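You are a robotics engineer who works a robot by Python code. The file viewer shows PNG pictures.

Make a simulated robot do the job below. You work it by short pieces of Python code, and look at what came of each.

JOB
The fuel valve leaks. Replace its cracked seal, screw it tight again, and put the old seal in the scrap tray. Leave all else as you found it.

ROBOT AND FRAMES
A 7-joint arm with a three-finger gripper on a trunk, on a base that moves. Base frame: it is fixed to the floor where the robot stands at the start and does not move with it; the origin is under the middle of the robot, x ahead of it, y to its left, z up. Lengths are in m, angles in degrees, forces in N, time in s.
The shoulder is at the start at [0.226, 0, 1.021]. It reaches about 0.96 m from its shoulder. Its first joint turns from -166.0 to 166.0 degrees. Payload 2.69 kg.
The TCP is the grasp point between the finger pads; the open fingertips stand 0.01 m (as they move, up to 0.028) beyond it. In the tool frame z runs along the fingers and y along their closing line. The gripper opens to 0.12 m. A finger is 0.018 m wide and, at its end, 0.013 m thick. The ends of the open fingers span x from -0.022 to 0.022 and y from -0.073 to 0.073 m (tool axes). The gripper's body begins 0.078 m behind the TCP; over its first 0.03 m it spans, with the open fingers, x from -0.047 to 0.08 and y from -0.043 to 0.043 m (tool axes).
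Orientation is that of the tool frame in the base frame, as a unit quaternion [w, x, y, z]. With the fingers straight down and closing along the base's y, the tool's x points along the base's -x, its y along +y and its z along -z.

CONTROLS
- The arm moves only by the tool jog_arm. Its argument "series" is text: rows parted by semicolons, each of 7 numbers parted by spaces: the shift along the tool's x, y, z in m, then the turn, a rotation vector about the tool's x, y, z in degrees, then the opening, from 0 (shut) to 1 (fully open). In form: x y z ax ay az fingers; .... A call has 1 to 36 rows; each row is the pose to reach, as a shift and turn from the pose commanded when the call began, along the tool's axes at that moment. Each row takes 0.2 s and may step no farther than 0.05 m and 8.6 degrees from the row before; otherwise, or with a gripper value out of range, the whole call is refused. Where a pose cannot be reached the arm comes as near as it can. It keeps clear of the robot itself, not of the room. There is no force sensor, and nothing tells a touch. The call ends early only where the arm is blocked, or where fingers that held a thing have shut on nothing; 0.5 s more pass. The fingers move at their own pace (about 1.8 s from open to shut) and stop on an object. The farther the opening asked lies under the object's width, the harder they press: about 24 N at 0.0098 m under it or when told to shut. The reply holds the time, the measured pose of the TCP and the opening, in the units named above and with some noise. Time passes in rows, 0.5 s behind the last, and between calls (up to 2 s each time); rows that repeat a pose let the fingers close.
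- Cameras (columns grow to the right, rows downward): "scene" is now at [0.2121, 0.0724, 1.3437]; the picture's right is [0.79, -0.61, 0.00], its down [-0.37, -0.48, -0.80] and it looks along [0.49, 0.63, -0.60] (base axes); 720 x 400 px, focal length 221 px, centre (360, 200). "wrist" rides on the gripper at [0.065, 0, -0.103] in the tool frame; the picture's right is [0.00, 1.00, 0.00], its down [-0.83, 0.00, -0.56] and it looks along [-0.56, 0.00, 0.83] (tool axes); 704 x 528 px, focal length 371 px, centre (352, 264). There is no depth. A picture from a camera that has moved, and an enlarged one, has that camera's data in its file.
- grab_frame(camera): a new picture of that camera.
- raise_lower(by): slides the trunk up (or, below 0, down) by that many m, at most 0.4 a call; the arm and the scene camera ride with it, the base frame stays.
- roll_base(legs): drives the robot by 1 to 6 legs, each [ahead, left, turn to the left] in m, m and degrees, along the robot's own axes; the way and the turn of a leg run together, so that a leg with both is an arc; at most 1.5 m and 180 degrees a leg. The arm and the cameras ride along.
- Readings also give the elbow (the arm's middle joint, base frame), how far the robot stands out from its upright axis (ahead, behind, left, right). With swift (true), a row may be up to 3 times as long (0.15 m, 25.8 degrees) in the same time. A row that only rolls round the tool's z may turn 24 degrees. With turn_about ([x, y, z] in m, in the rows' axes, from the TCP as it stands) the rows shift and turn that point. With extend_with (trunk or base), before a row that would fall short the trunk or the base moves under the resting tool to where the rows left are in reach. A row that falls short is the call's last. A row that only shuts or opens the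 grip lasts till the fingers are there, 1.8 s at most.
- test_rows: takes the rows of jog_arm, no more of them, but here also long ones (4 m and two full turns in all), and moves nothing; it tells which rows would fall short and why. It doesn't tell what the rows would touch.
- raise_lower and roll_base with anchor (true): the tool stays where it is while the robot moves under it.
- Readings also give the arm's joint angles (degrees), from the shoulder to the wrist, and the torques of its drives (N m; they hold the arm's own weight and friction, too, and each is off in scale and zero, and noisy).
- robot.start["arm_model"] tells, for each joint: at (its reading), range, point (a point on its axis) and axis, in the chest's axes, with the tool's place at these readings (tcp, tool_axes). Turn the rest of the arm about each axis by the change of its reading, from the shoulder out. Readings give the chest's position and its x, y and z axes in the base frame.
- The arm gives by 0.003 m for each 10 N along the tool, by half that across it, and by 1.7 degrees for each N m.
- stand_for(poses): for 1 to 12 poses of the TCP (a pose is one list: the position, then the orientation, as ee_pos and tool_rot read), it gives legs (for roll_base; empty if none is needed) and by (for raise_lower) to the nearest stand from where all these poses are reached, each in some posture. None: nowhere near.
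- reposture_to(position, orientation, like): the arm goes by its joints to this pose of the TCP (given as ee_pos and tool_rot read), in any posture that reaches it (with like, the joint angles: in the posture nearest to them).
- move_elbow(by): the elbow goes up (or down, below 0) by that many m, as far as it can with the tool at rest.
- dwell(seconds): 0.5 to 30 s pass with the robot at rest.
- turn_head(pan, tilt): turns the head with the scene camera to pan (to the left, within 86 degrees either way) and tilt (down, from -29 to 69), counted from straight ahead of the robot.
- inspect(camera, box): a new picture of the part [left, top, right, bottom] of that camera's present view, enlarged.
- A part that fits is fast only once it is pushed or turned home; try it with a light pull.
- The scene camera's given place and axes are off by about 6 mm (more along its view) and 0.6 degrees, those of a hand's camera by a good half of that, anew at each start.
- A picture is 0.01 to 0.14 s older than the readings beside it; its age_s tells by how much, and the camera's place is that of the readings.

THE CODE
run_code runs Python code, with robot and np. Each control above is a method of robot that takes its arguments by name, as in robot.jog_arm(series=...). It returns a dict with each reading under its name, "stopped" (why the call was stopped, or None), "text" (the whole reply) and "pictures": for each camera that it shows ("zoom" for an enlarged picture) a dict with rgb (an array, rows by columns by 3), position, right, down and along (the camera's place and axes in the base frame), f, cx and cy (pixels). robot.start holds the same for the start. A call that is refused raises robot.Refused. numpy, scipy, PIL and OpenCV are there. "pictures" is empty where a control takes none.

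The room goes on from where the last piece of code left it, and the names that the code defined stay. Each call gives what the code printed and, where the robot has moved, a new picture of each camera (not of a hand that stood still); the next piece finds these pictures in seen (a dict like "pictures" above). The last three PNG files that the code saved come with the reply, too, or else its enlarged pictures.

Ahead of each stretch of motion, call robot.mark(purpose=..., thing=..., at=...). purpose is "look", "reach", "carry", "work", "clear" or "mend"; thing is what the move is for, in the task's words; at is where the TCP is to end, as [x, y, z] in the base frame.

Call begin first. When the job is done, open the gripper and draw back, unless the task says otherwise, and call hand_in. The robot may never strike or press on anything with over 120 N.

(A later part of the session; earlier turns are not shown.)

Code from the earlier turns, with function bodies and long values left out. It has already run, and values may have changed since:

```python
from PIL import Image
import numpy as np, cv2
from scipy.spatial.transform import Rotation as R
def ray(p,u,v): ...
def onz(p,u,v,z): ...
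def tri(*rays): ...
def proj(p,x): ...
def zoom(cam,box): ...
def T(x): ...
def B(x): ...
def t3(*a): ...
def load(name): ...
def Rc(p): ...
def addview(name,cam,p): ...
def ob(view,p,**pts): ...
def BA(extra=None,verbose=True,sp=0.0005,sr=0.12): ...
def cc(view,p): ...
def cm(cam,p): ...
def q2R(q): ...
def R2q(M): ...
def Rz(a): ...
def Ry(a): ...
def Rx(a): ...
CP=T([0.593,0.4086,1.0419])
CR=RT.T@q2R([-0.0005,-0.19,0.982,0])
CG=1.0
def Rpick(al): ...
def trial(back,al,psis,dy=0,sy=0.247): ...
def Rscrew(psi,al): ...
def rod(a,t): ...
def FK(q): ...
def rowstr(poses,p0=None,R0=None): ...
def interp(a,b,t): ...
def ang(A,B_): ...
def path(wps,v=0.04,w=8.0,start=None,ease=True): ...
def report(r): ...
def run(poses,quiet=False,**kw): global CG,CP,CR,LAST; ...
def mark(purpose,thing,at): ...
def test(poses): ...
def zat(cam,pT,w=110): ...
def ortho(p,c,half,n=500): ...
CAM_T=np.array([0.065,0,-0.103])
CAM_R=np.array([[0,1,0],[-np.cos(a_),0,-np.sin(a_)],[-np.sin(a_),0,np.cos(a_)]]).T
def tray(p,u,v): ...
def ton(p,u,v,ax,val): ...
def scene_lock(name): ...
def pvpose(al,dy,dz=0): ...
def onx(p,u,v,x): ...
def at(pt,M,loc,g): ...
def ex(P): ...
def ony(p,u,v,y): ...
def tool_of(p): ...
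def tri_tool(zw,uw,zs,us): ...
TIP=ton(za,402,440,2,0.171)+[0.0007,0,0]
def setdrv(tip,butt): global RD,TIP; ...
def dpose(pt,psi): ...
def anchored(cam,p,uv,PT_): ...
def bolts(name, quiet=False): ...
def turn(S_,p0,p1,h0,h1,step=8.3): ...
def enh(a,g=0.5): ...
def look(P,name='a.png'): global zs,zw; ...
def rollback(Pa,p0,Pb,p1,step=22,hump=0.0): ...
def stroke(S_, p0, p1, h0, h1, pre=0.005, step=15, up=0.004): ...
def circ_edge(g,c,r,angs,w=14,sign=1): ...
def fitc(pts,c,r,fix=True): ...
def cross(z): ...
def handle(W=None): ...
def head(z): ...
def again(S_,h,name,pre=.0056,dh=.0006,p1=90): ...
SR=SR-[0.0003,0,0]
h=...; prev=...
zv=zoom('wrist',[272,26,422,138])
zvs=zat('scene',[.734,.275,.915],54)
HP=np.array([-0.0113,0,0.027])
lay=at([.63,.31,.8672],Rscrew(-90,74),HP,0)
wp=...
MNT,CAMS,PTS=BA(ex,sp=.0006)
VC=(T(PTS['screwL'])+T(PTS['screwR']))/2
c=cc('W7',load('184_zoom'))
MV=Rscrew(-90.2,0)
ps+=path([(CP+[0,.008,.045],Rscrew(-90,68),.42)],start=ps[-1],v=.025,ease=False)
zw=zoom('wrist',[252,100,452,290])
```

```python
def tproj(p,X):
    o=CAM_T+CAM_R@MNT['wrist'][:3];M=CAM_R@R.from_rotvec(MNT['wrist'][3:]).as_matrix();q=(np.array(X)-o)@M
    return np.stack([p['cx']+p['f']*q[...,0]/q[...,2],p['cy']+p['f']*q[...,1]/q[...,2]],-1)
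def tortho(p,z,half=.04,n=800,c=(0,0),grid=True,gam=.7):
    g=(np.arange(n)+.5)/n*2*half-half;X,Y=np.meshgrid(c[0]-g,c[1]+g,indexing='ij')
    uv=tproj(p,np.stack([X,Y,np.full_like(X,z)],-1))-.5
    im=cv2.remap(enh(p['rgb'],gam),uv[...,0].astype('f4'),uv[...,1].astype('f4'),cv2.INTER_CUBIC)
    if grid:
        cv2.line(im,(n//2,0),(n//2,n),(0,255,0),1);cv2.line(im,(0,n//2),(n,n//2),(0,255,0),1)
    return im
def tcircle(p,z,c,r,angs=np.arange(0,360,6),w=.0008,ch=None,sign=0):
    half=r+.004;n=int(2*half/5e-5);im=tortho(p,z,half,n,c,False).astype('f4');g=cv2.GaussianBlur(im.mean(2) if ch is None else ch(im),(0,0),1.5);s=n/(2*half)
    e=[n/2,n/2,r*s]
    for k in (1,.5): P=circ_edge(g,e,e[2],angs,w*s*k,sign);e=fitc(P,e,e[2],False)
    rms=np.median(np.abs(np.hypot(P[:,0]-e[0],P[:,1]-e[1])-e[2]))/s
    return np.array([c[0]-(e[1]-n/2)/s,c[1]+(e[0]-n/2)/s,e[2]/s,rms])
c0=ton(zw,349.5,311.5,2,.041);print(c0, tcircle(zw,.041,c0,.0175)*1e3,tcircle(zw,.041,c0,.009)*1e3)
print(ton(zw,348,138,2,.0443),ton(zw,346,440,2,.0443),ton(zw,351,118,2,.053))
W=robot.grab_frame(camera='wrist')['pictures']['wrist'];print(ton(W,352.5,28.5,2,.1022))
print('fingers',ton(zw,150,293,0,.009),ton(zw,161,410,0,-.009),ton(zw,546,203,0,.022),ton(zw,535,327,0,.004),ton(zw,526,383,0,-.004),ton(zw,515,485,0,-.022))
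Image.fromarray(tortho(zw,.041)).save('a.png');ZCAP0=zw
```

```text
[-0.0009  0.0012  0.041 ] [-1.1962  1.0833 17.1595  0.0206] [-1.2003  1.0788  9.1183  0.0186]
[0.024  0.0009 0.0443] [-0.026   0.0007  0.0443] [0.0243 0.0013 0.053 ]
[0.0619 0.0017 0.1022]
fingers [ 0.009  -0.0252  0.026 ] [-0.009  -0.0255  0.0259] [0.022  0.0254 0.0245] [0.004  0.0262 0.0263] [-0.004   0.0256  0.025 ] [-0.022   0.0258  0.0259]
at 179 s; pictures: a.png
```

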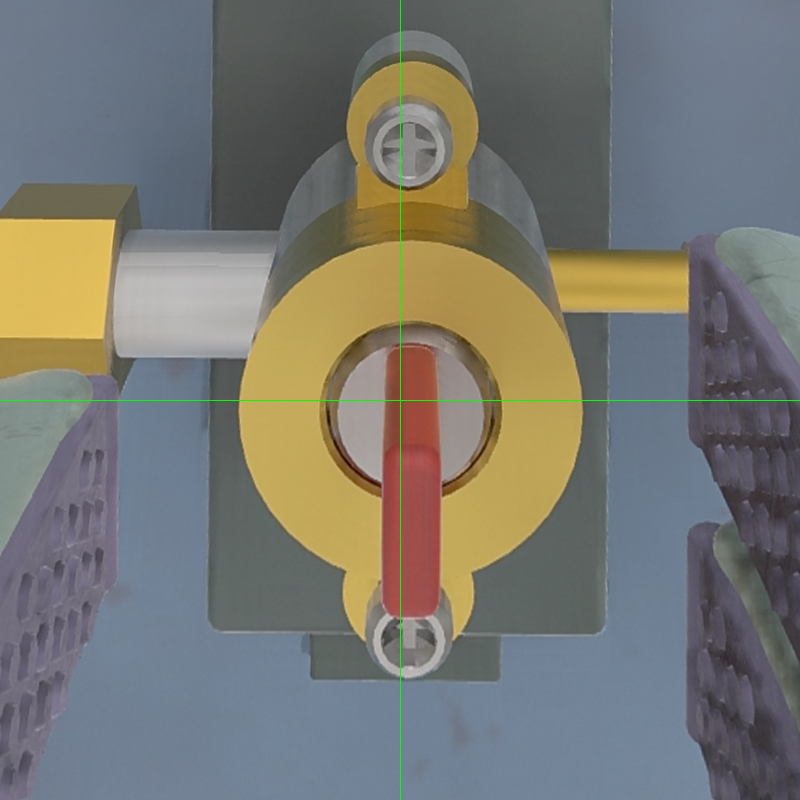

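```python
mark('reach','valve cap',[.7331,.2755,.938])
run(path([([.7331,.2755,.938],MV,.36)],v=.01))
zw=zoom('wrist',[232,130,472,350]);c0=tcircle(zw,.017,[0,0],.0172,w=.002);print(c0*1e3,tcircle(zw,.017,c0,.0091)*1e3)
```

```text
t 179.7 stopped None cmd [0.7331 0.2755 0.938 ] err mm [-1.4 -0.9 -0.6] deg [ 0.22 -0.13  0.16] w 0.0447
   q [-82.5, 105.5, 72.0, 126.2, 67.0, 94.8, 43.0] tq [-1.42, 10.99, -9.35, -3.62, -0.12, 0.13, 0.0] trunk 0.015
[-0.3032  0.4207 17.1874  0.0222] [-0.3074  0.4239  9.1354  0.0145]
at 180 s; pictures: scene, wrist, 361_zoom.png
```

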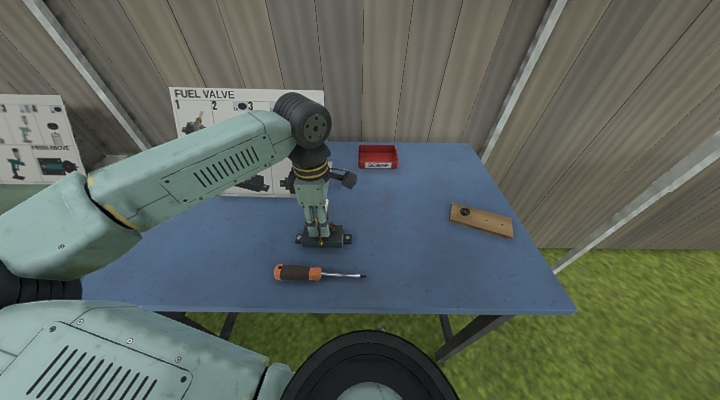

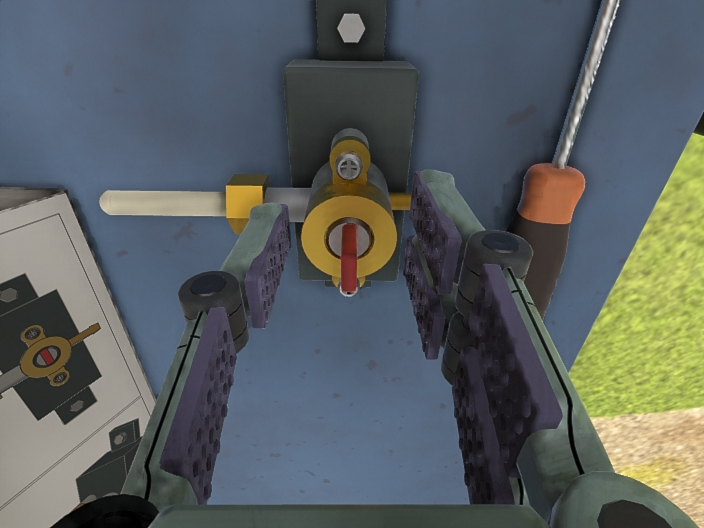

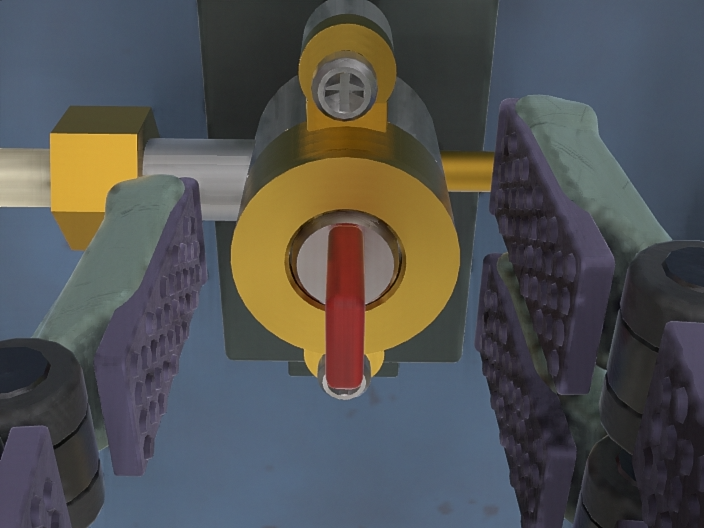

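```python
WCAP_OPEN=robot.grab_frame(camera='wrist')['pictures']['wrist']
run([(CP,CR,.2),(CP,CR,.2)]);CAPPOSE=(CP.copy(),CR.copy())
WCAP=robot.grab_frame(camera='wrist')['pictures']['wrist'];ZCAP=zoom('wrist',[232,100,472,320]);ZCAPB=zoom('wrist',[300,0,400,75]);print(tcircle(ZCAP,.017,[0,0],.0091,w=.001)*1e3)
mark('carry','valve cap',CP+[0,0,.05])
run([(CP+[0,0,h],CR,CG) for h in(.001,.0025,.004,.006)])
zw=zoom('wrist',[232,100,472,320]);print(tcircle(zw,.017,[0,0],.0091,w=.001)*1e3);zs=zat('scene',[.734,.275,.915],60)
```

```text
t 180.7 stopped None cmd [0.7331 0.2755 0.938 ] err mm [-1.3 -0.8 -0.6] deg [ 0.13 -0.19  0.16] w 0.0332
   q [-82.5, 105.5, 72.0, 126.2, 67.0, 94.8, 43.1] tq [-1.87, 11.23, -9.56, -3.38, -0.14, 0.07, -0.04] trunk 0.015
[-0.2514  0.6719  9.12    0.0223]
t 181.8 stopped None cmd [0.7331 0.2755 0.944 ] err mm [ 1.6 -0.7  0.4] deg [ 0.19 -0.29  0.16] w 0.0332
   q [-82.5, 105.9, 71.1, 125.7, 66.2, 95.3, 43.2] tq [-1.71, 11.55, -9.5, -3.67, -0.2, 0.14, -0.01] trunk 0.015
[-0.291   0.6973  9.1181  0.0202]
at 182 s; pictures: scene, wrist, 367_zoom.png, 369_zoom.png, 371_zoom.png
```

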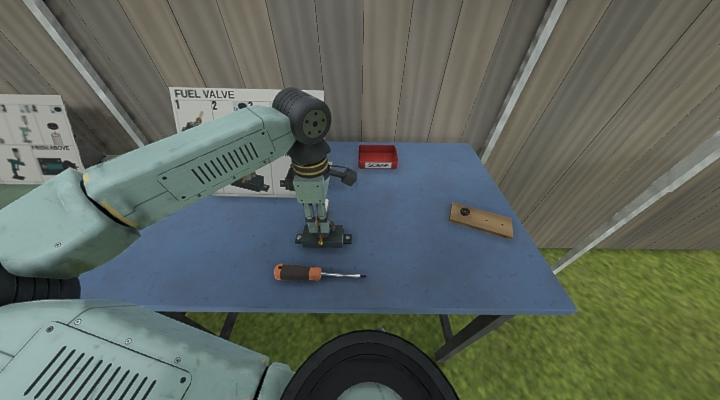

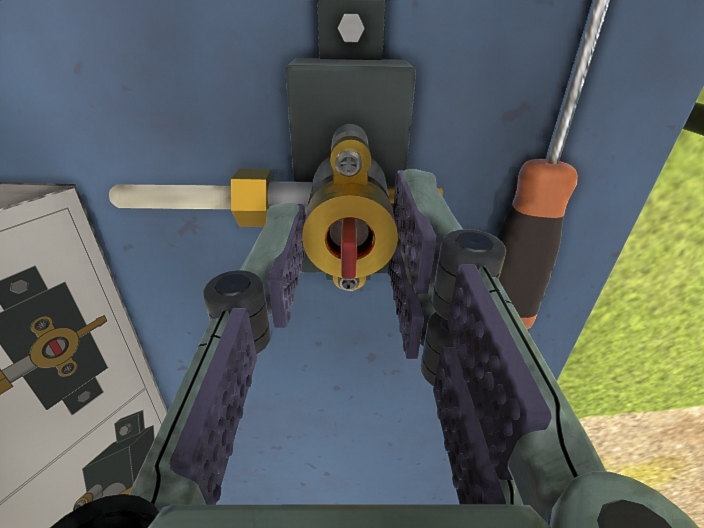

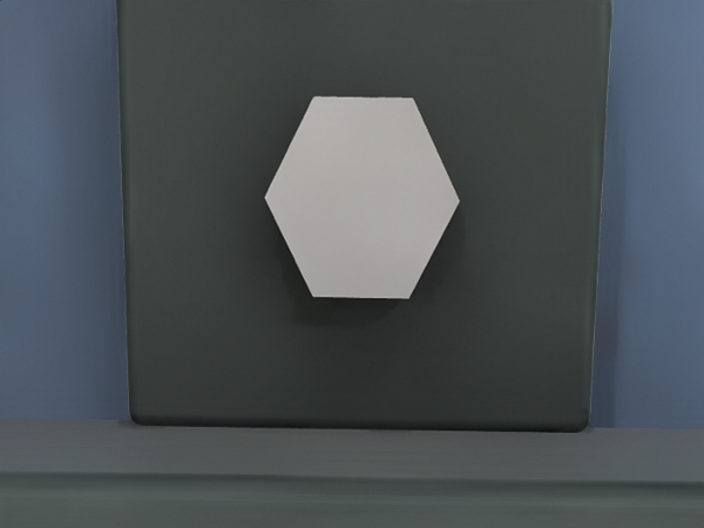

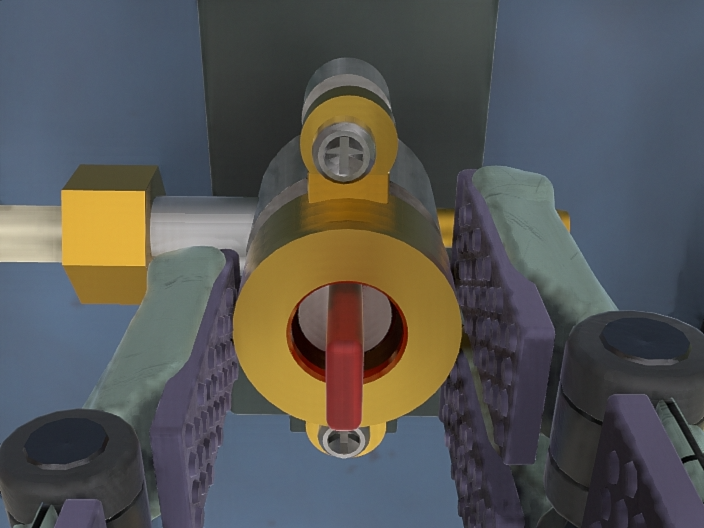

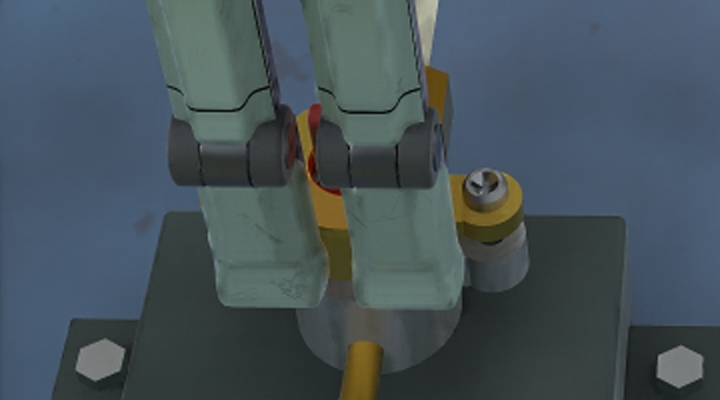

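```python
PCAP=np.array([.735,.13,.8836])
mark('carry','valve cap',PCAP)
ps=path([(CP+[0,0,.048],CR,CG)],v=.008)
run(ps)
zw=zoom('wrist',[232,100,472,320]);zs=zat('scene',[.734,.275,.93],72)
```

```text
t 183.7 stopped None cmd [0.7331 0.2755 0.992 ] err mm [ 1.  -0.3 -0.4] deg [ 0.13 -0.19  0.16] w 0.0332
   q [-82.3, 108.8, 65.8, 121.6, 61.2, 99.3, 44.4] tq [-1.8, 11.48, -9.43, -4.23, -0.22, 0.15, -0.01] trunk 0.015
at 184 s; pictures: scene, wrist, 374_zoom.png, 376_zoom.png
```

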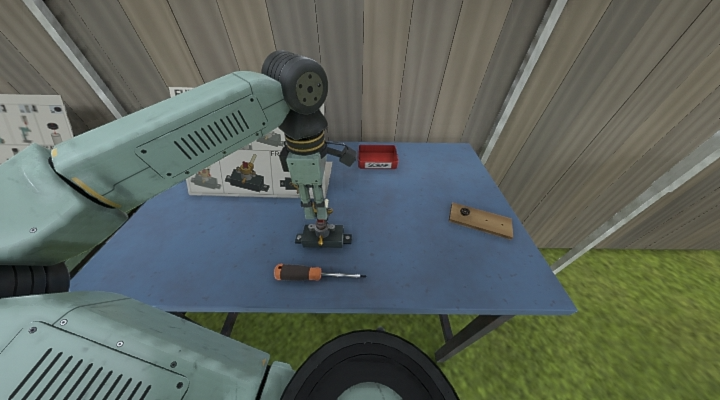

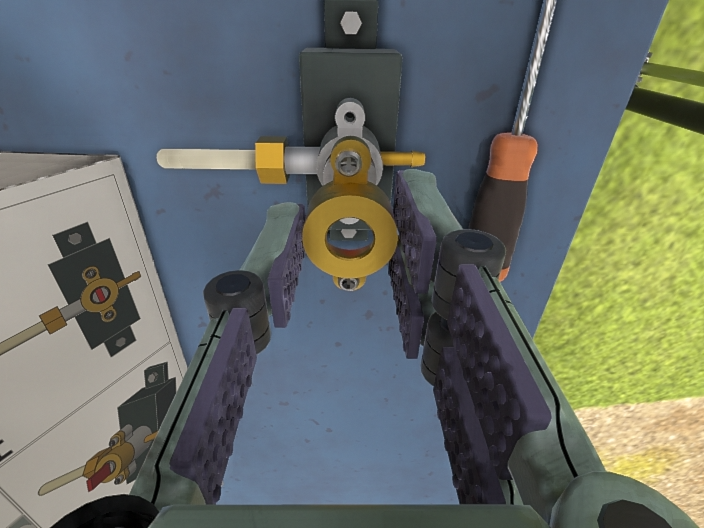

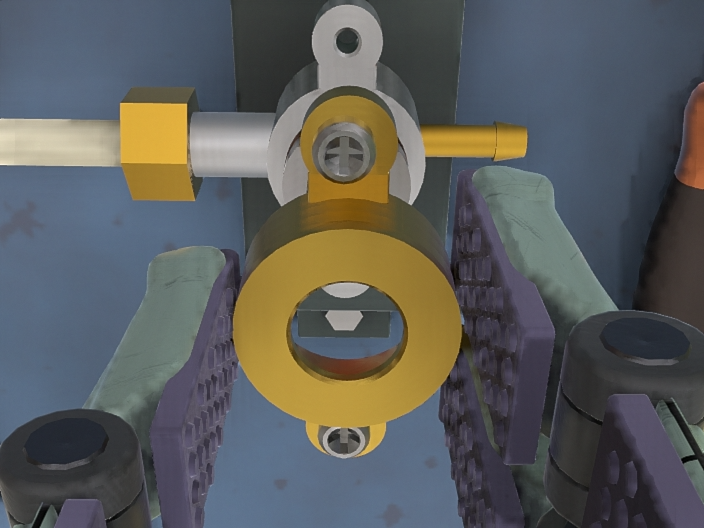

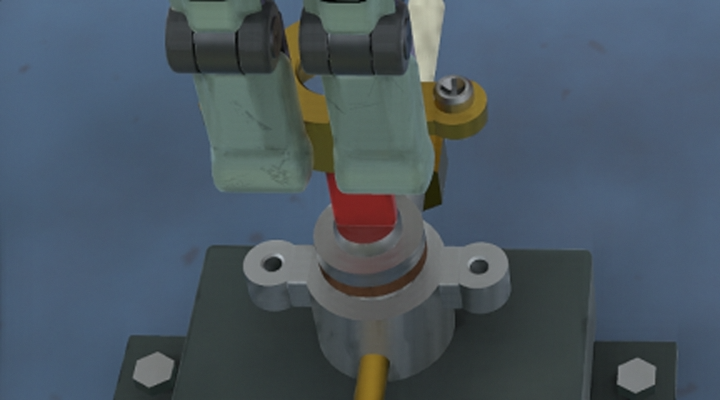

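```python
def anch2(z,bl,br_):
    q=cm('scene',z);d=(np.array(bl)-proj(q,PTS['boltL'])+np.array(br_)-proj(q,PTS['boltR']))/2;q['cx']+=d[0];q['cy']+=d[1];return q
c=anch2(zs,(153,368),(636.5,374.5))
print(onx(c,272,262.5,.7339),onx(c,479,265.5,.7336))
for n,u,v in [('rotor top',366,273),('rotor bot',369,287),('seal bot',371,297)]: print(n,onx(c,u,v,.7338-.013))
print(onx(c,313,236,.7338),onx(c,423,236,.7338))
ZCAPUP=zw;WCAPUP=robot.grab_frame(camera='wrist')['pictures']['wrist']
zb=(onx(c,272,262.5,.7339)[2]+onx(c,479,265.5,.7336)[2])/2
PCAP[2]=.8502+(.938-zb)+.0003;print(PCAP)
ps=path([([.734,.19,.985],CR,CG),(PCAP+[0,.005,.06],CR,CG),(PCAP+[0,0,.012],CR,CG)],v=.025)
ps+=[(PCAP+[0,0,h],CR,CG) for h in(.007,.004,.002,0)]
run(ps)
zw=zoom('wrist',[232,100,472,320]);zs=zat('scene',PCAP-[0,0,.02],72);print(tcircle(zw,.017,[0,0],.0091,w=.001)*1e3)
```

```text
[0.7339 0.2999 0.9043] [0.7336 0.2495 0.9043]
rotor top [0.7208 0.2738 0.9174]
rotor bot [0.7208 0.2737 0.9121]
seal bot [0.7208 0.2737 0.9082]
[0.7338 0.2885 0.9148] [0.7338 0.2621 0.9153]
[0.735  0.13   0.8842]
t 186.9 stopped None cmd [0.735  0.13   0.8842] err mm [ 0.6 -0.3 -0.9] deg [-0.1  -0.06  0.06] w 0.0332
   q [-60.3, 104.4, 79.0, 130.8, 72.1, 88.6, 18.4] tq [-2.04, 10.77, -9.6, -2.51, -0.02, -0.01, -0.07] trunk 0.015
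[-0.2989  0.706   9.1241  0.0248]
at 187 s; pictures: scene, wrist, 380_zoom.png, 382_zoom.png
```

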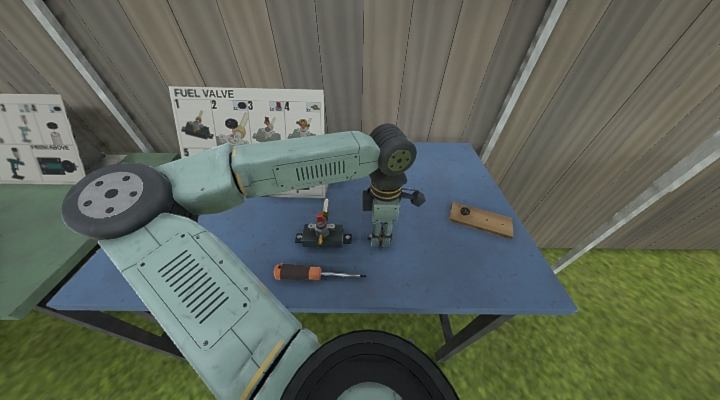

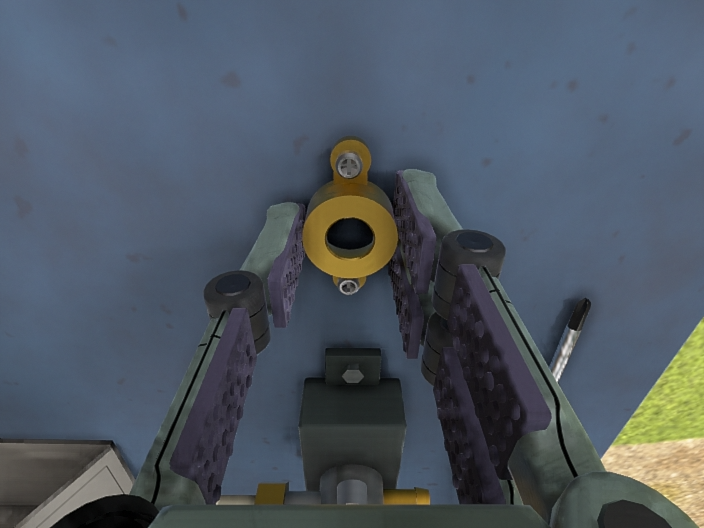

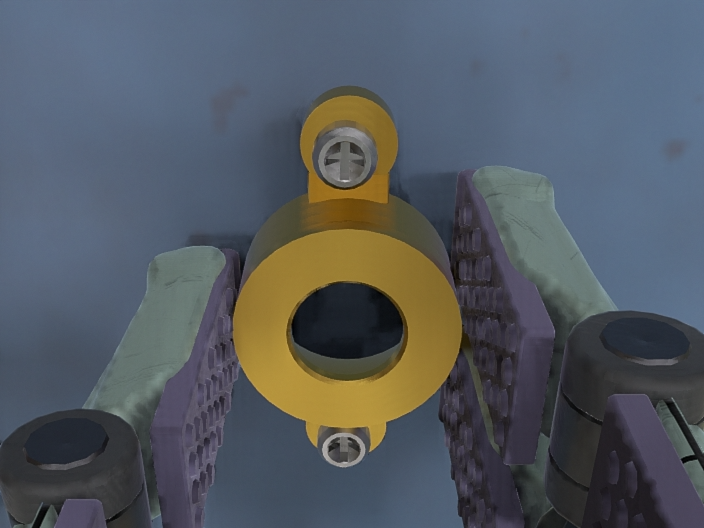

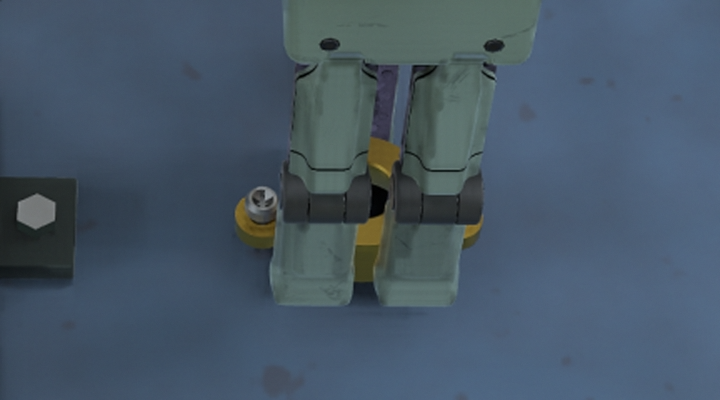

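```python
zs=zat('scene',[.734,.275,.915],48);ZROT0=zs
PCAP[2]-=.0011
ps=[(PCAP.copy(),CR,CG),(PCAP.copy(),CR,.38)]
mark('clear','valve cap',PCAP+[0,0,.05]);ps+=path([(PCAP+[0,0,.04],CR,.38)],start=ps[-1],v=.02,ease=False);run(ps,quiet=True)
mark('reach','valve rotor',[.7333,.2752,.953])
run(path([([.734,.17,.975],MV,.3),([.7333,.25,.988],MV,.2),([.7333,.2750,.978],MV,.17)],v=.03))
zw=zoom('wrist',[262,110,442,270]);zc=zat('scene',PCAP-[0,0,.025],48)
c0=tcircle(zw,.978-.9162,[0,0],.013,w=.002);print(c0*1e3)
Image.fromarray(np.vstack([zs['rgb'],zc['rgb']])).save('b.png');Image.fromarray(np.hstack([tortho(zw,.978-.9162),tortho(zw,.978-.9415,.02)])).save('a.png')
```

```text
t 190.7 stopped None cmd [0.7333 0.275  0.978 ] err mm [-1.2 -1.   0.1] deg [-0.16  0.03  0.06] w 0.0213
   q [-81.1, 105.5, 65.9, 122.8, 63.6, 100.7, 42.7] tq [-1.47, 11.88, -9.63, -3.39, -0.03, 0.15, -0.06] trunk 0.015
[-0.1895 -0.0637 14.259   0.3159]
at 191 s; pictures: scene, wrist, b.png, a.png
```

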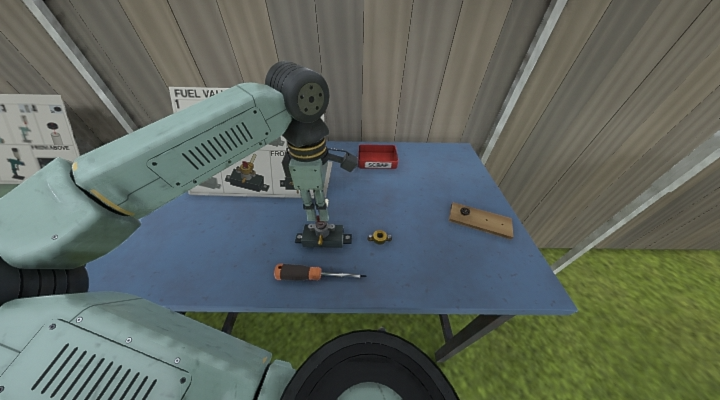

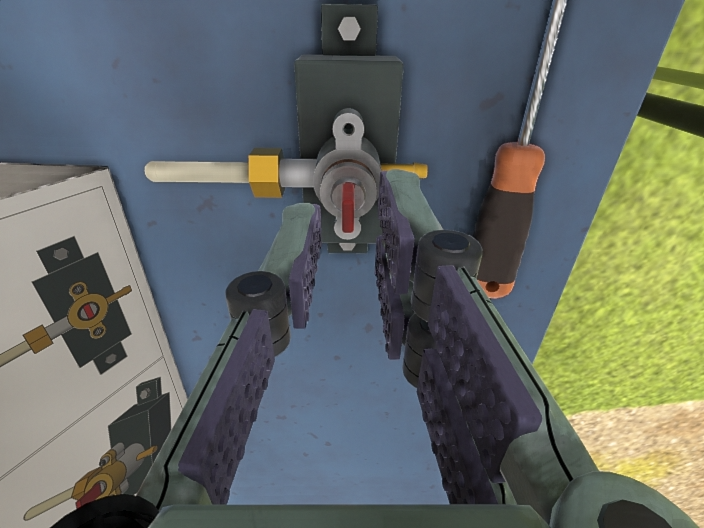

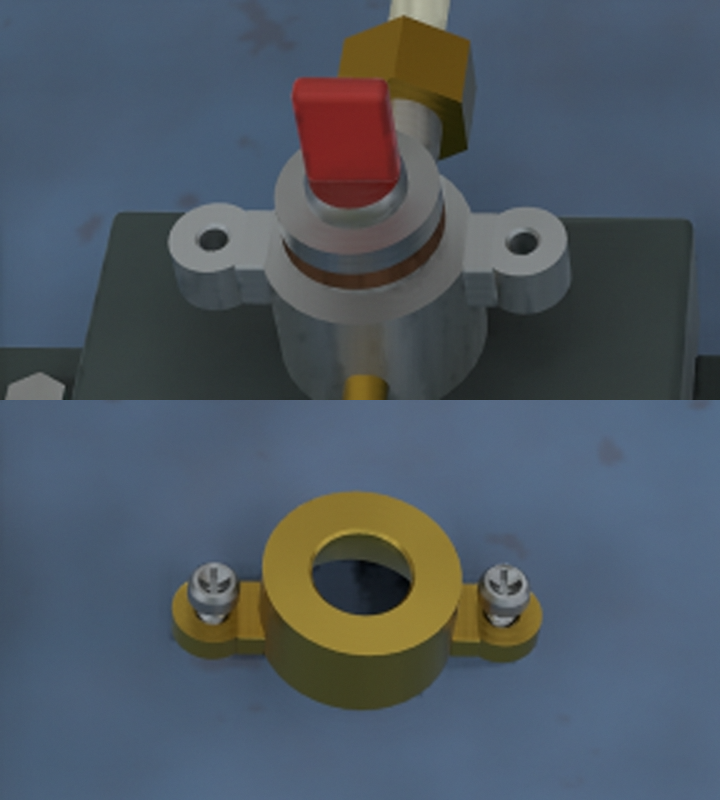

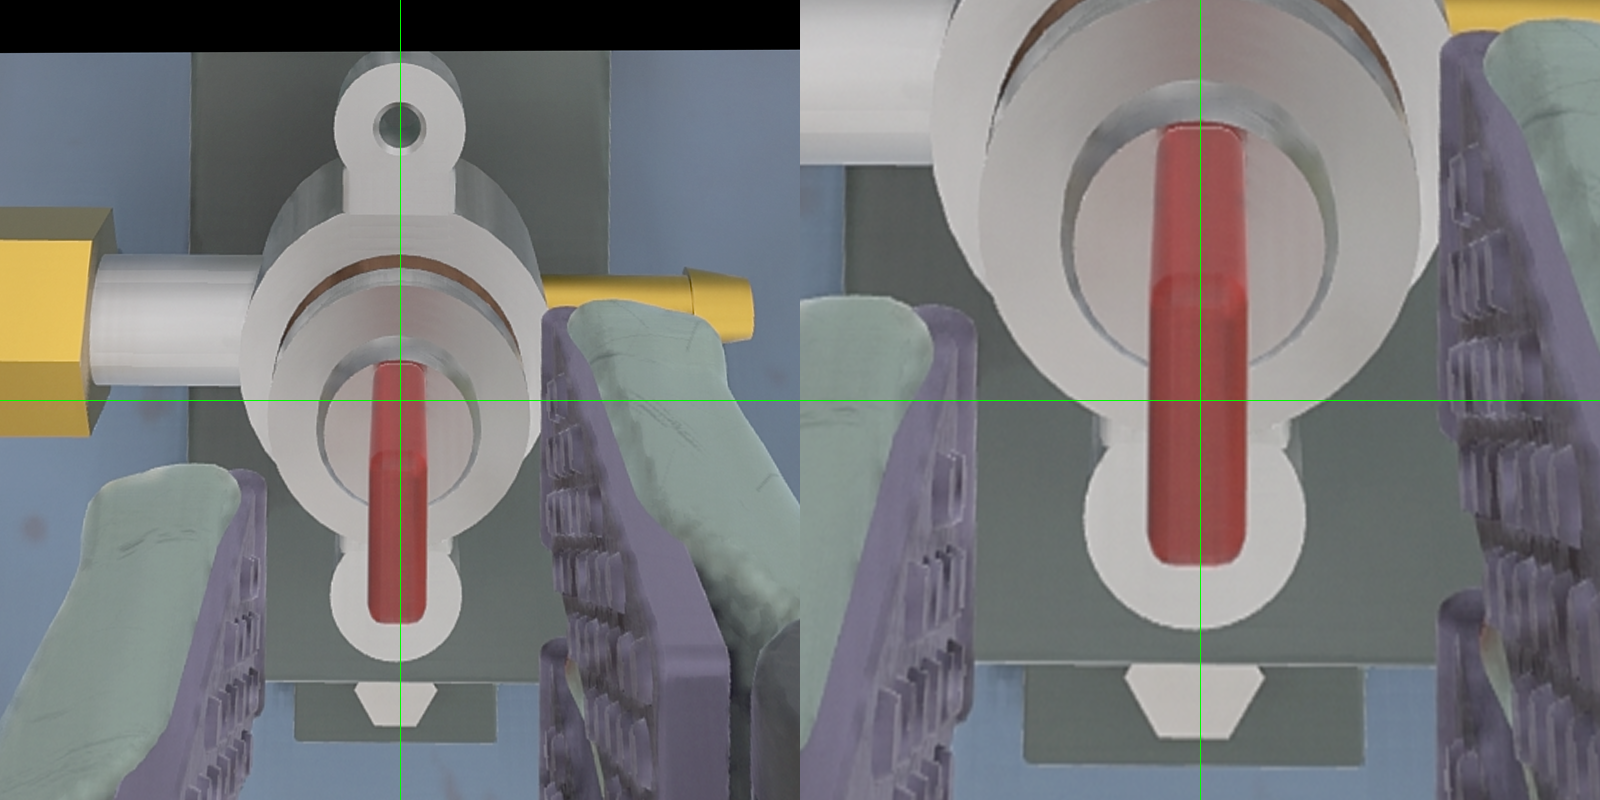

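```python
PR=np.array([.7333,.2760,.9525])
run(path([(PR,MV,.15)],v=.01)+[(PR,MV,0)])
ZROT=zoom('wrist',[262,130,442,320]);ZROTB=zoom('wrist',[300,0,400,75])
mark('carry','valve rotor',[.735,.06,.891])
run(path([(PR+[0,0,.02],MV,0)],v=.006))
zw=zoom('wrist',[262,130,442,320]);zs=zat('scene',[.734,.275,.92],60)
Image.fromarray(np.hstack([tortho(ZROT,.9525-.9162,.03),tortho(zw,.9525-.9162,.03)])).save('a.png');Image.fromarray(zs['rgb']).save('b.png')
```

```text
t 192.5 stopped None cmd [0.7333 0.276  0.9525] err mm [-1.7 -0.3  0. ] deg [ 0.06 -0.1   0.06] w 0.0052
   q [-81.6, 103.5, 68.7, 125.0, 66.5, 98.8, 42.4] tq [-2.03, 11.25, -9.48, -2.98, -0.25, 0.24, -0.05] trunk 0.015
t 193.8 stopped None cmd [0.7333 0.276  0.9725] err mm [ 0.2 -0.2 -0.5] deg [-0.16  0.03  0.06] w 0.0052
   q [-81.3, 104.8, 66.6, 123.1, 64.4, 100.4, 42.9] tq [-2.15, 11.87, -9.62, -3.64, -0.12, 0.13, -0.03] trunk 0.015
at 194 s; pictures: scene, wrist, a.png, b.png
```

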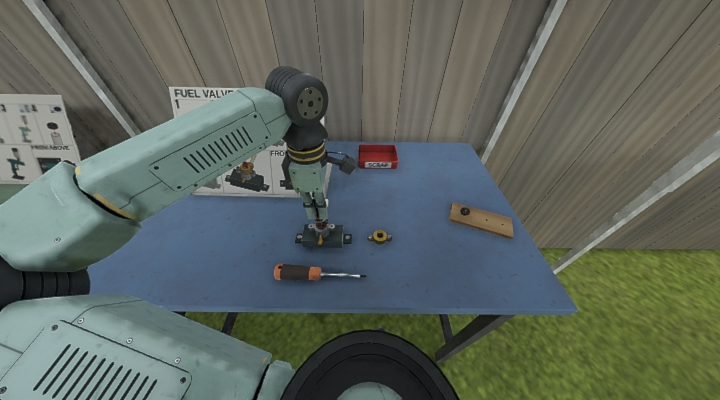

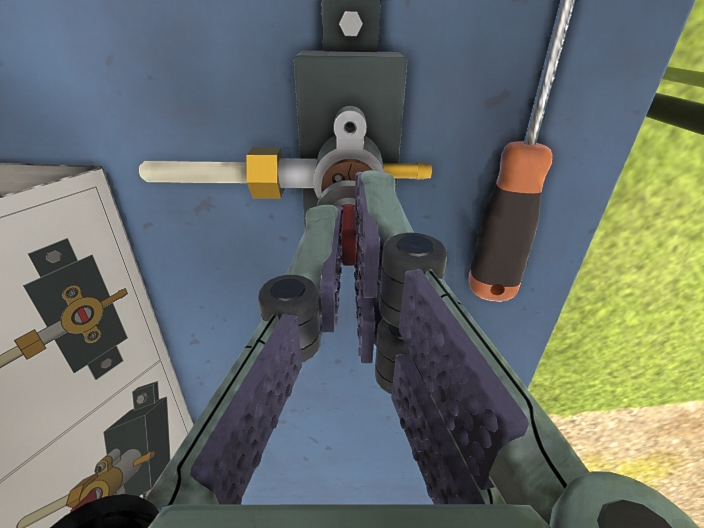

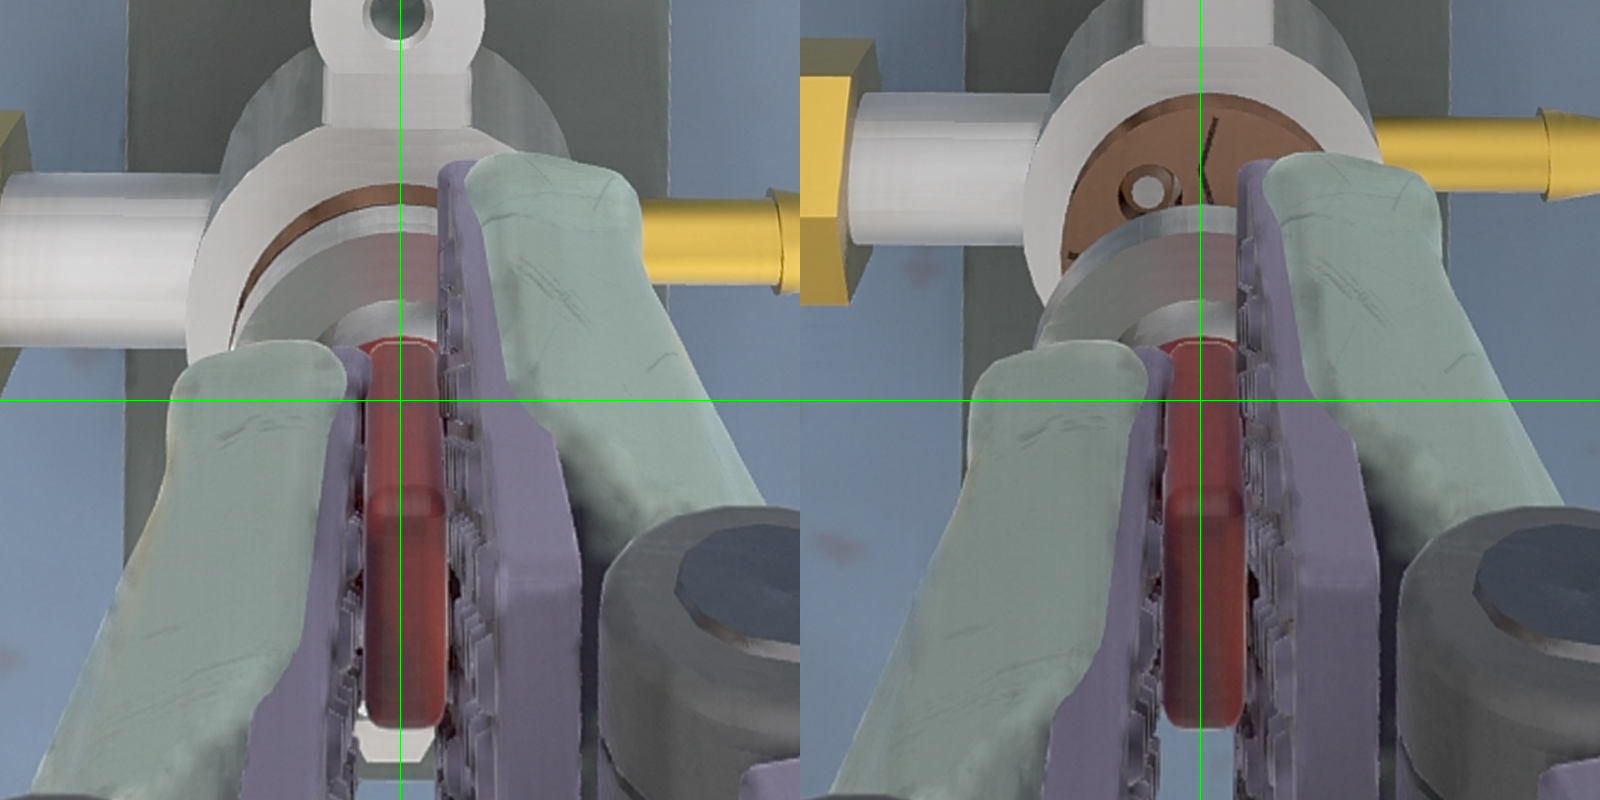

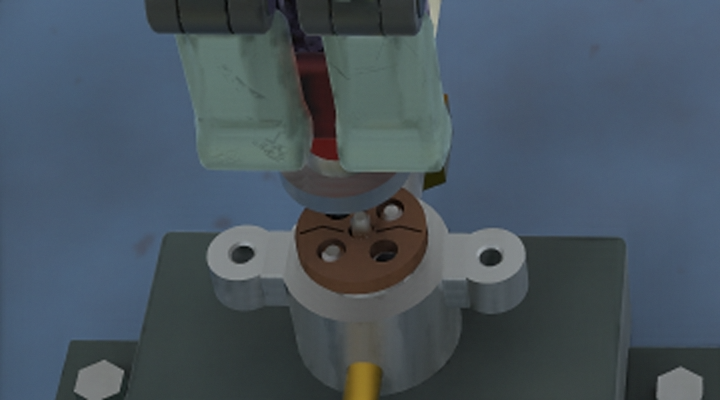

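```python
PROT=np.array([.80,.18,.8903])
mark('carry','valve rotor',PROT)
ps=path([([.77,.225,.975],MV,0),(PROT+[-.003,.003,.045],MV,0),(PROT+[0,0,.008],MV,0)],v=.025)+[(PROT+[0,0,h],MV,0) for h in(.004,.0015,0)]
run(ps)
zw=zoom('wrist',[262,130,442,320]);zs=zat('scene',[.734,.275,.91],45);ZOLD=zs;zc=zat('scene',PROT-[0,0,.03],45)
Image.fromarray(np.vstack([zs['rgb'],zc['rgb']])).save('b.png');Image.fromarray(np.hstack([tortho(ZROT,.9525-.9162,.03),tortho(zw,.9525-.9162,.03)])).save('a.png')
```

```text
t 196.3 stopped None cmd [0.8    0.18   0.8903] err mm [-0.8 -1.5  0.1] deg [0.   0.   0.06] w 0.0052
   q [-62.0, 104.2, 81.6, 119.3, 73.6, 90.2, 31.8] tq [-2.28, 12.46, -10.48, -2.35, -0.04, -0.03, -0.09] trunk 0.015
at 196 s; pictures: scene, wrist, b.png, a.png
```

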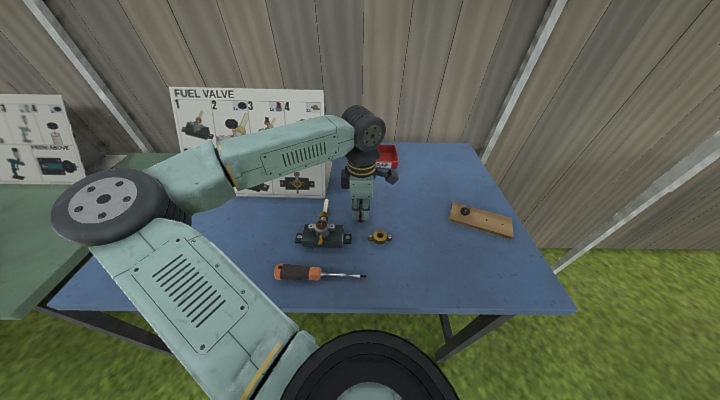

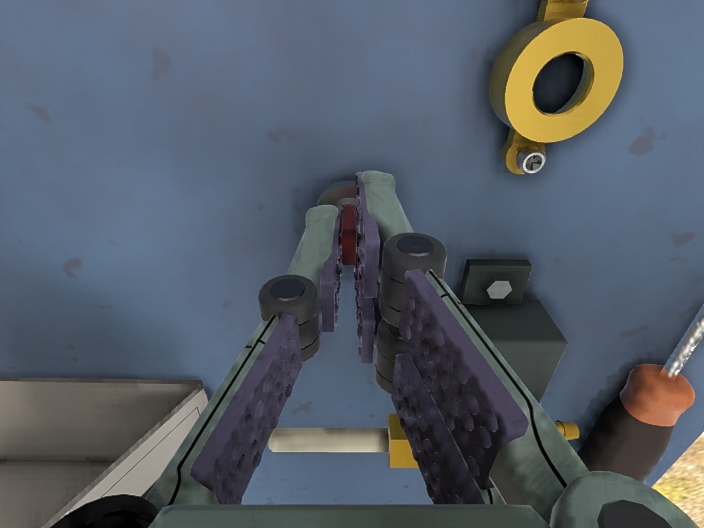

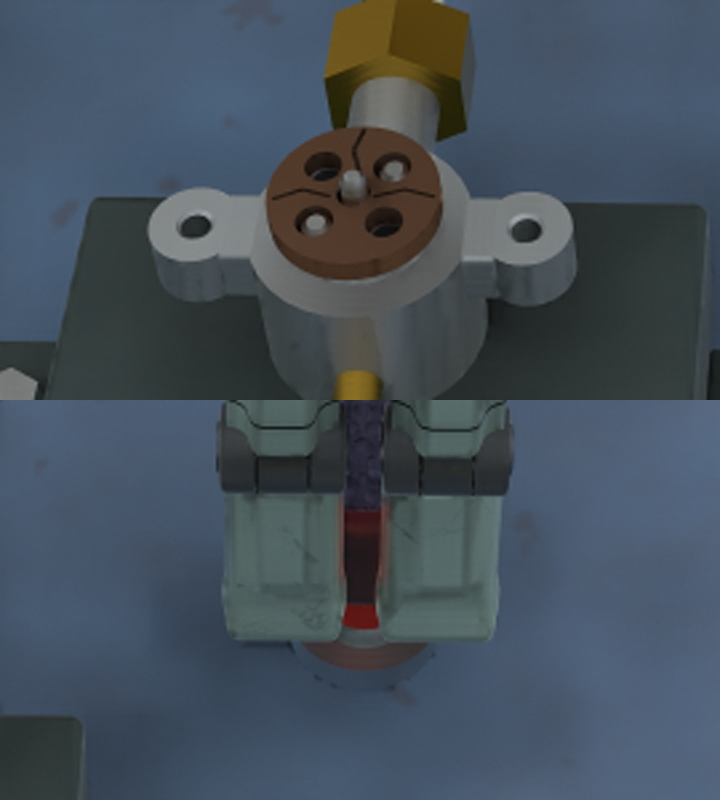

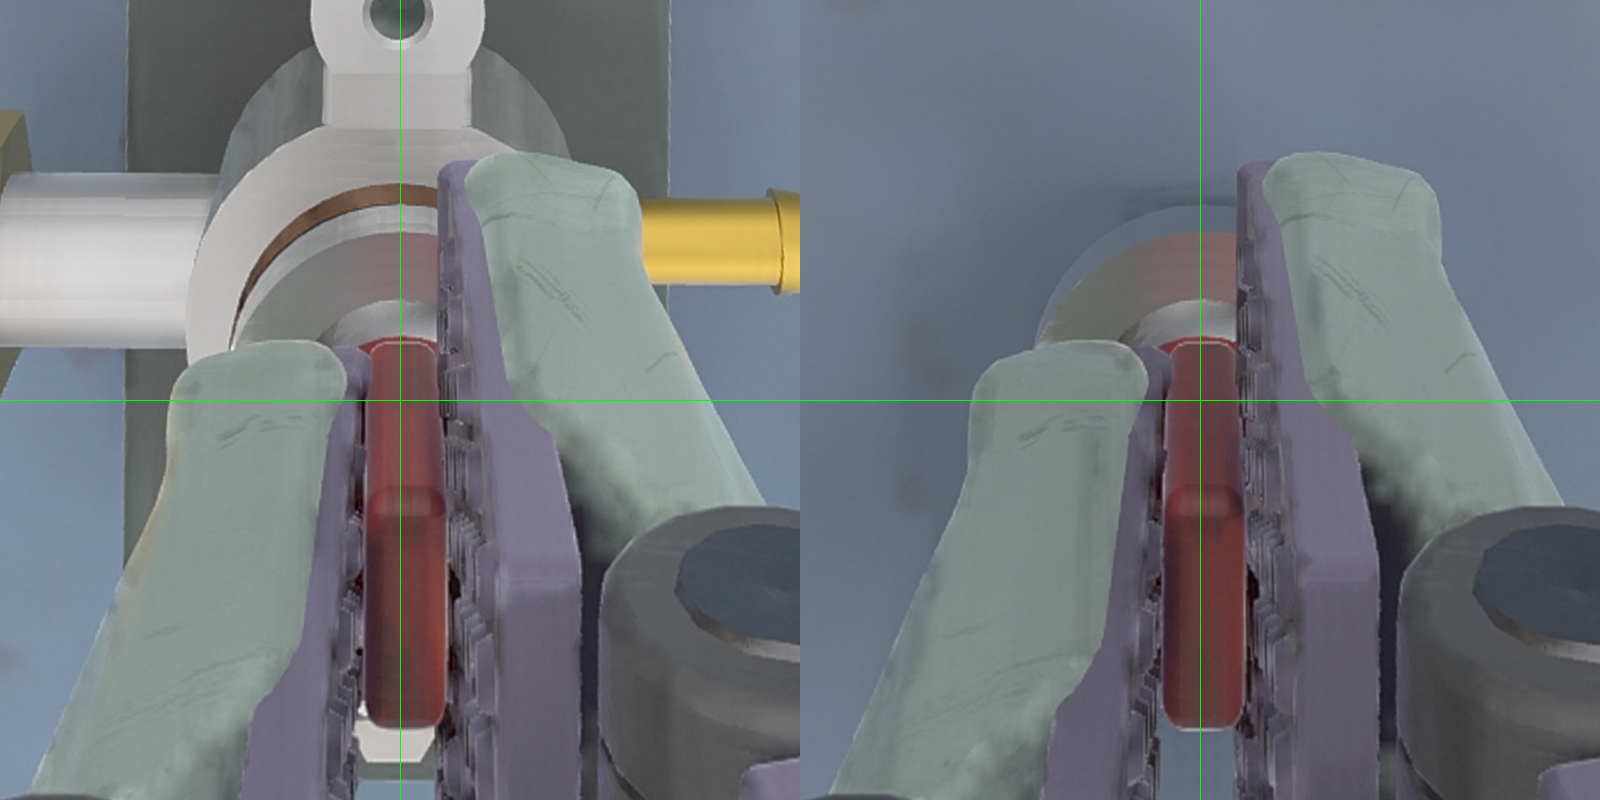

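```python
HL=np.array([.7339,.2998,.9043]);HR=np.array([.7336,.2497,.9043])
def anchH(z,l,r_):
    q=cm('scene',z);d=(np.array(l)-proj(q,B(HL))+np.array(r_)-proj(q,B(HR)))/2;q['cx']+=d[0];q['cy']+=d[1];return q
c=anchH(ZOLD,(195,226.5),(525.5,229.5))
print(onx(c,354,194,.73375),onx(c,356,279,.73375-.013),onx(c,352,177,.73375),onx(c,315,221,.73375-.0052))
mark('clear','valve rotor',PROT+[0,0,.04])
ps=[(CP,CR,.17)];ps+=path([(PROT+[0,0,.035],CR,.2)],start=ps[-1],v=.018,ease=False);run(ps,quiet=True)
mark('reach','old seal',[.7333,.276,.934])
run(path([([.785,.20,.96],MV,.3),([.7333,.265,.968],MV,.32),([.7333,.2760,.955],MV,.32)],v=.03))
zw=zoom('wrist',[272,120,432,260]);zc=zat('scene',PROT-[0,0,.025],48);ZOLDW=zw
c0=tcircle(zw,.955-.9117,[0,0],.013,w=.001,angs=np.arange(70,290,5));print(c0*1e3)
Image.fromarray(zc['rgb']).save('b.png');Image.fromarray(tortho(zw,.955-.9117,.035,1000)).save('a.png')
```

```text
[0.7338 0.2748 0.9125] [0.7208 0.2733 0.9087] [0.7338 0.2746 0.9166] [0.7286 0.2799 0.9125]
t 199.7 stopped None cmd [0.7333 0.276  0.955 ] err mm [-0.6  0.2  0.7] deg [-0.19 -0.13  0.06] w 0.0364
   q [-81.6, 103.6, 68.3, 124.8, 66.2, 99.1, 42.5] tq [-1.3, 12.05, -9.43, -3.21, -0.12, 0.11, -0.04] trunk 0.015
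[ 0.0509 -0.0552 13.1351  0.0137]
at 200 s; pictures: scene, wrist, b.png, a.png
```

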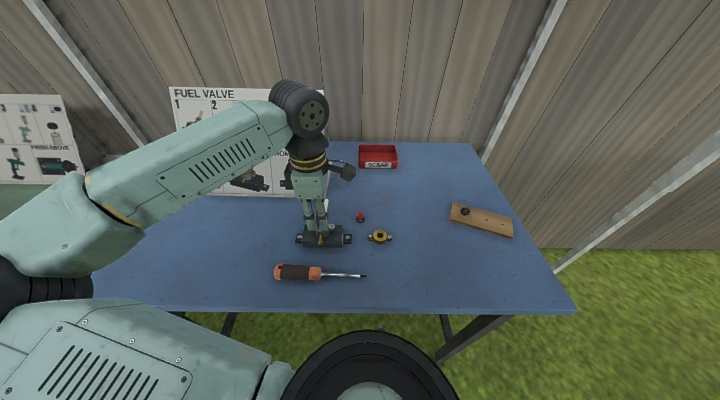

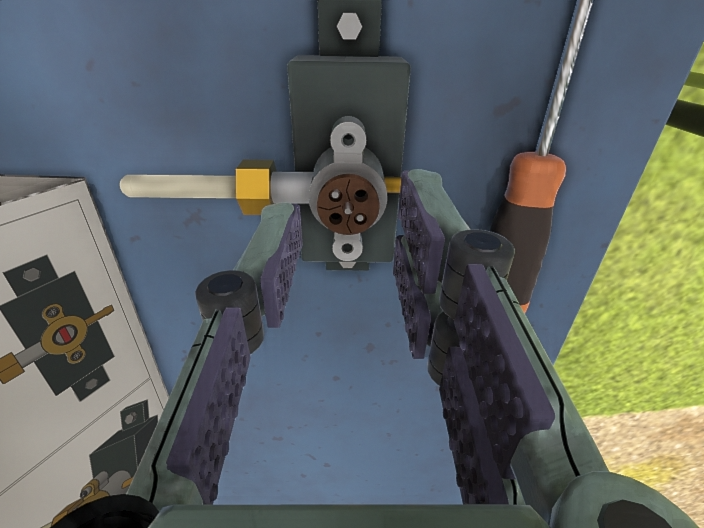

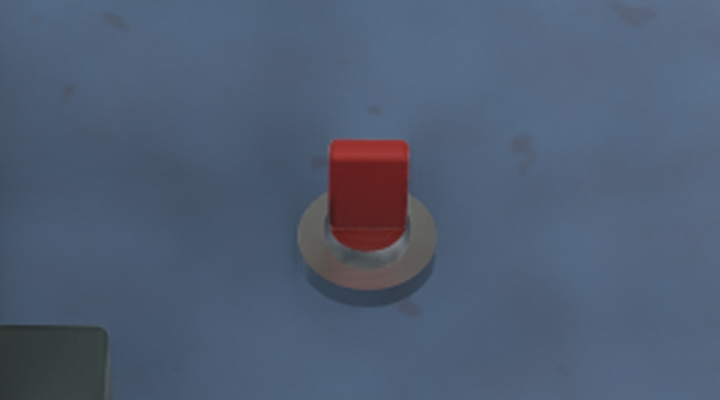

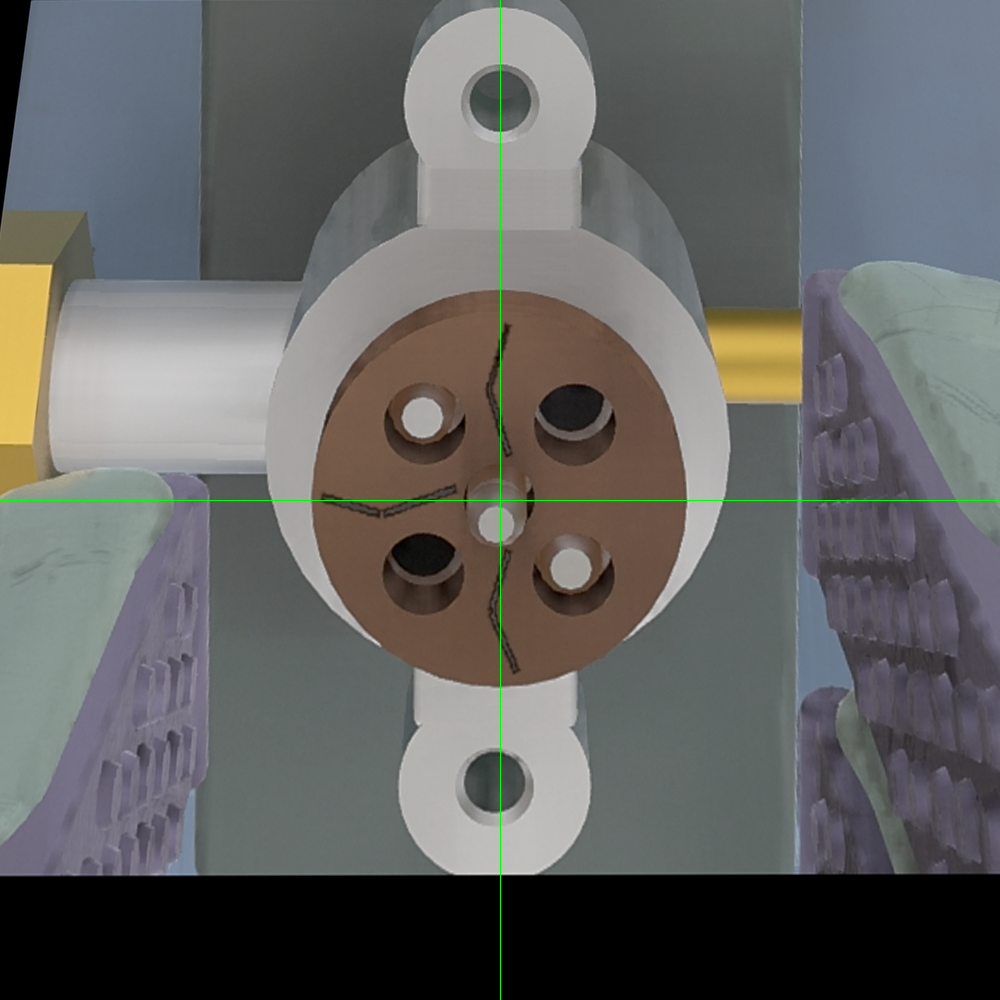

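```python
PS=np.array([.7335,.2760,.9342])
run(path([(PS,MV,.32)],v=.008)+[(PS,MV,.15)])
ZSEAL=zoom('wrist',[262,130,442,320]);ZSEALB=zoom('wrist',[300,0,400,75]);zs0=zat('scene',[.734,.275,.91],60)
mark('carry','old seal',[1.07,.115,.89])
run(path([(PS+[0,0,.02],MV,.15)],v=.005))
zw=zoom('wrist',[262,130,442,320]);zs=zat('scene',[.734,.275,.91],60);ztr=zoom('scene',[342,135,414,175])
Image.fromarray(np.hstack([tortho(ZSEAL,.0217,.03),tortho(zw,.0217,.03)])).save('a.png');Image.fromarray(np.vstack([zs0['rgb'],zs['rgb']])).save('b.png');Image.fromarray(ztr['rgb']).save('c.png')
```

```text
t 201.6 stopped None cmd [0.7335 0.276  0.9342] err mm [-0.3  1.4 -0.1] deg [-0.1  -0.06  0.06] w 0.0256
   q [-81.8, 102.2, 70.8, 126.3, 68.7, 97.6, 42.2] tq [-2.04, 11.23, -9.38, -2.26, -0.44, 0.31, -0.03] trunk 0.015
t 203.1 stopped None cmd [0.7335 0.276  0.9542] err mm [-0.6  1.   0.8] deg [-0.16  0.03  0.06] w 0.0256
   q [-81.5, 103.5, 68.5, 124.7, 66.4, 99.1, 42.5] tq [-1.51, 11.97, -9.41, -3.31, -0.18, 0.14, -0.08] trunk 0.015
at 203 s; pictures: scene, wrist, a.png, b.png, c.png
```

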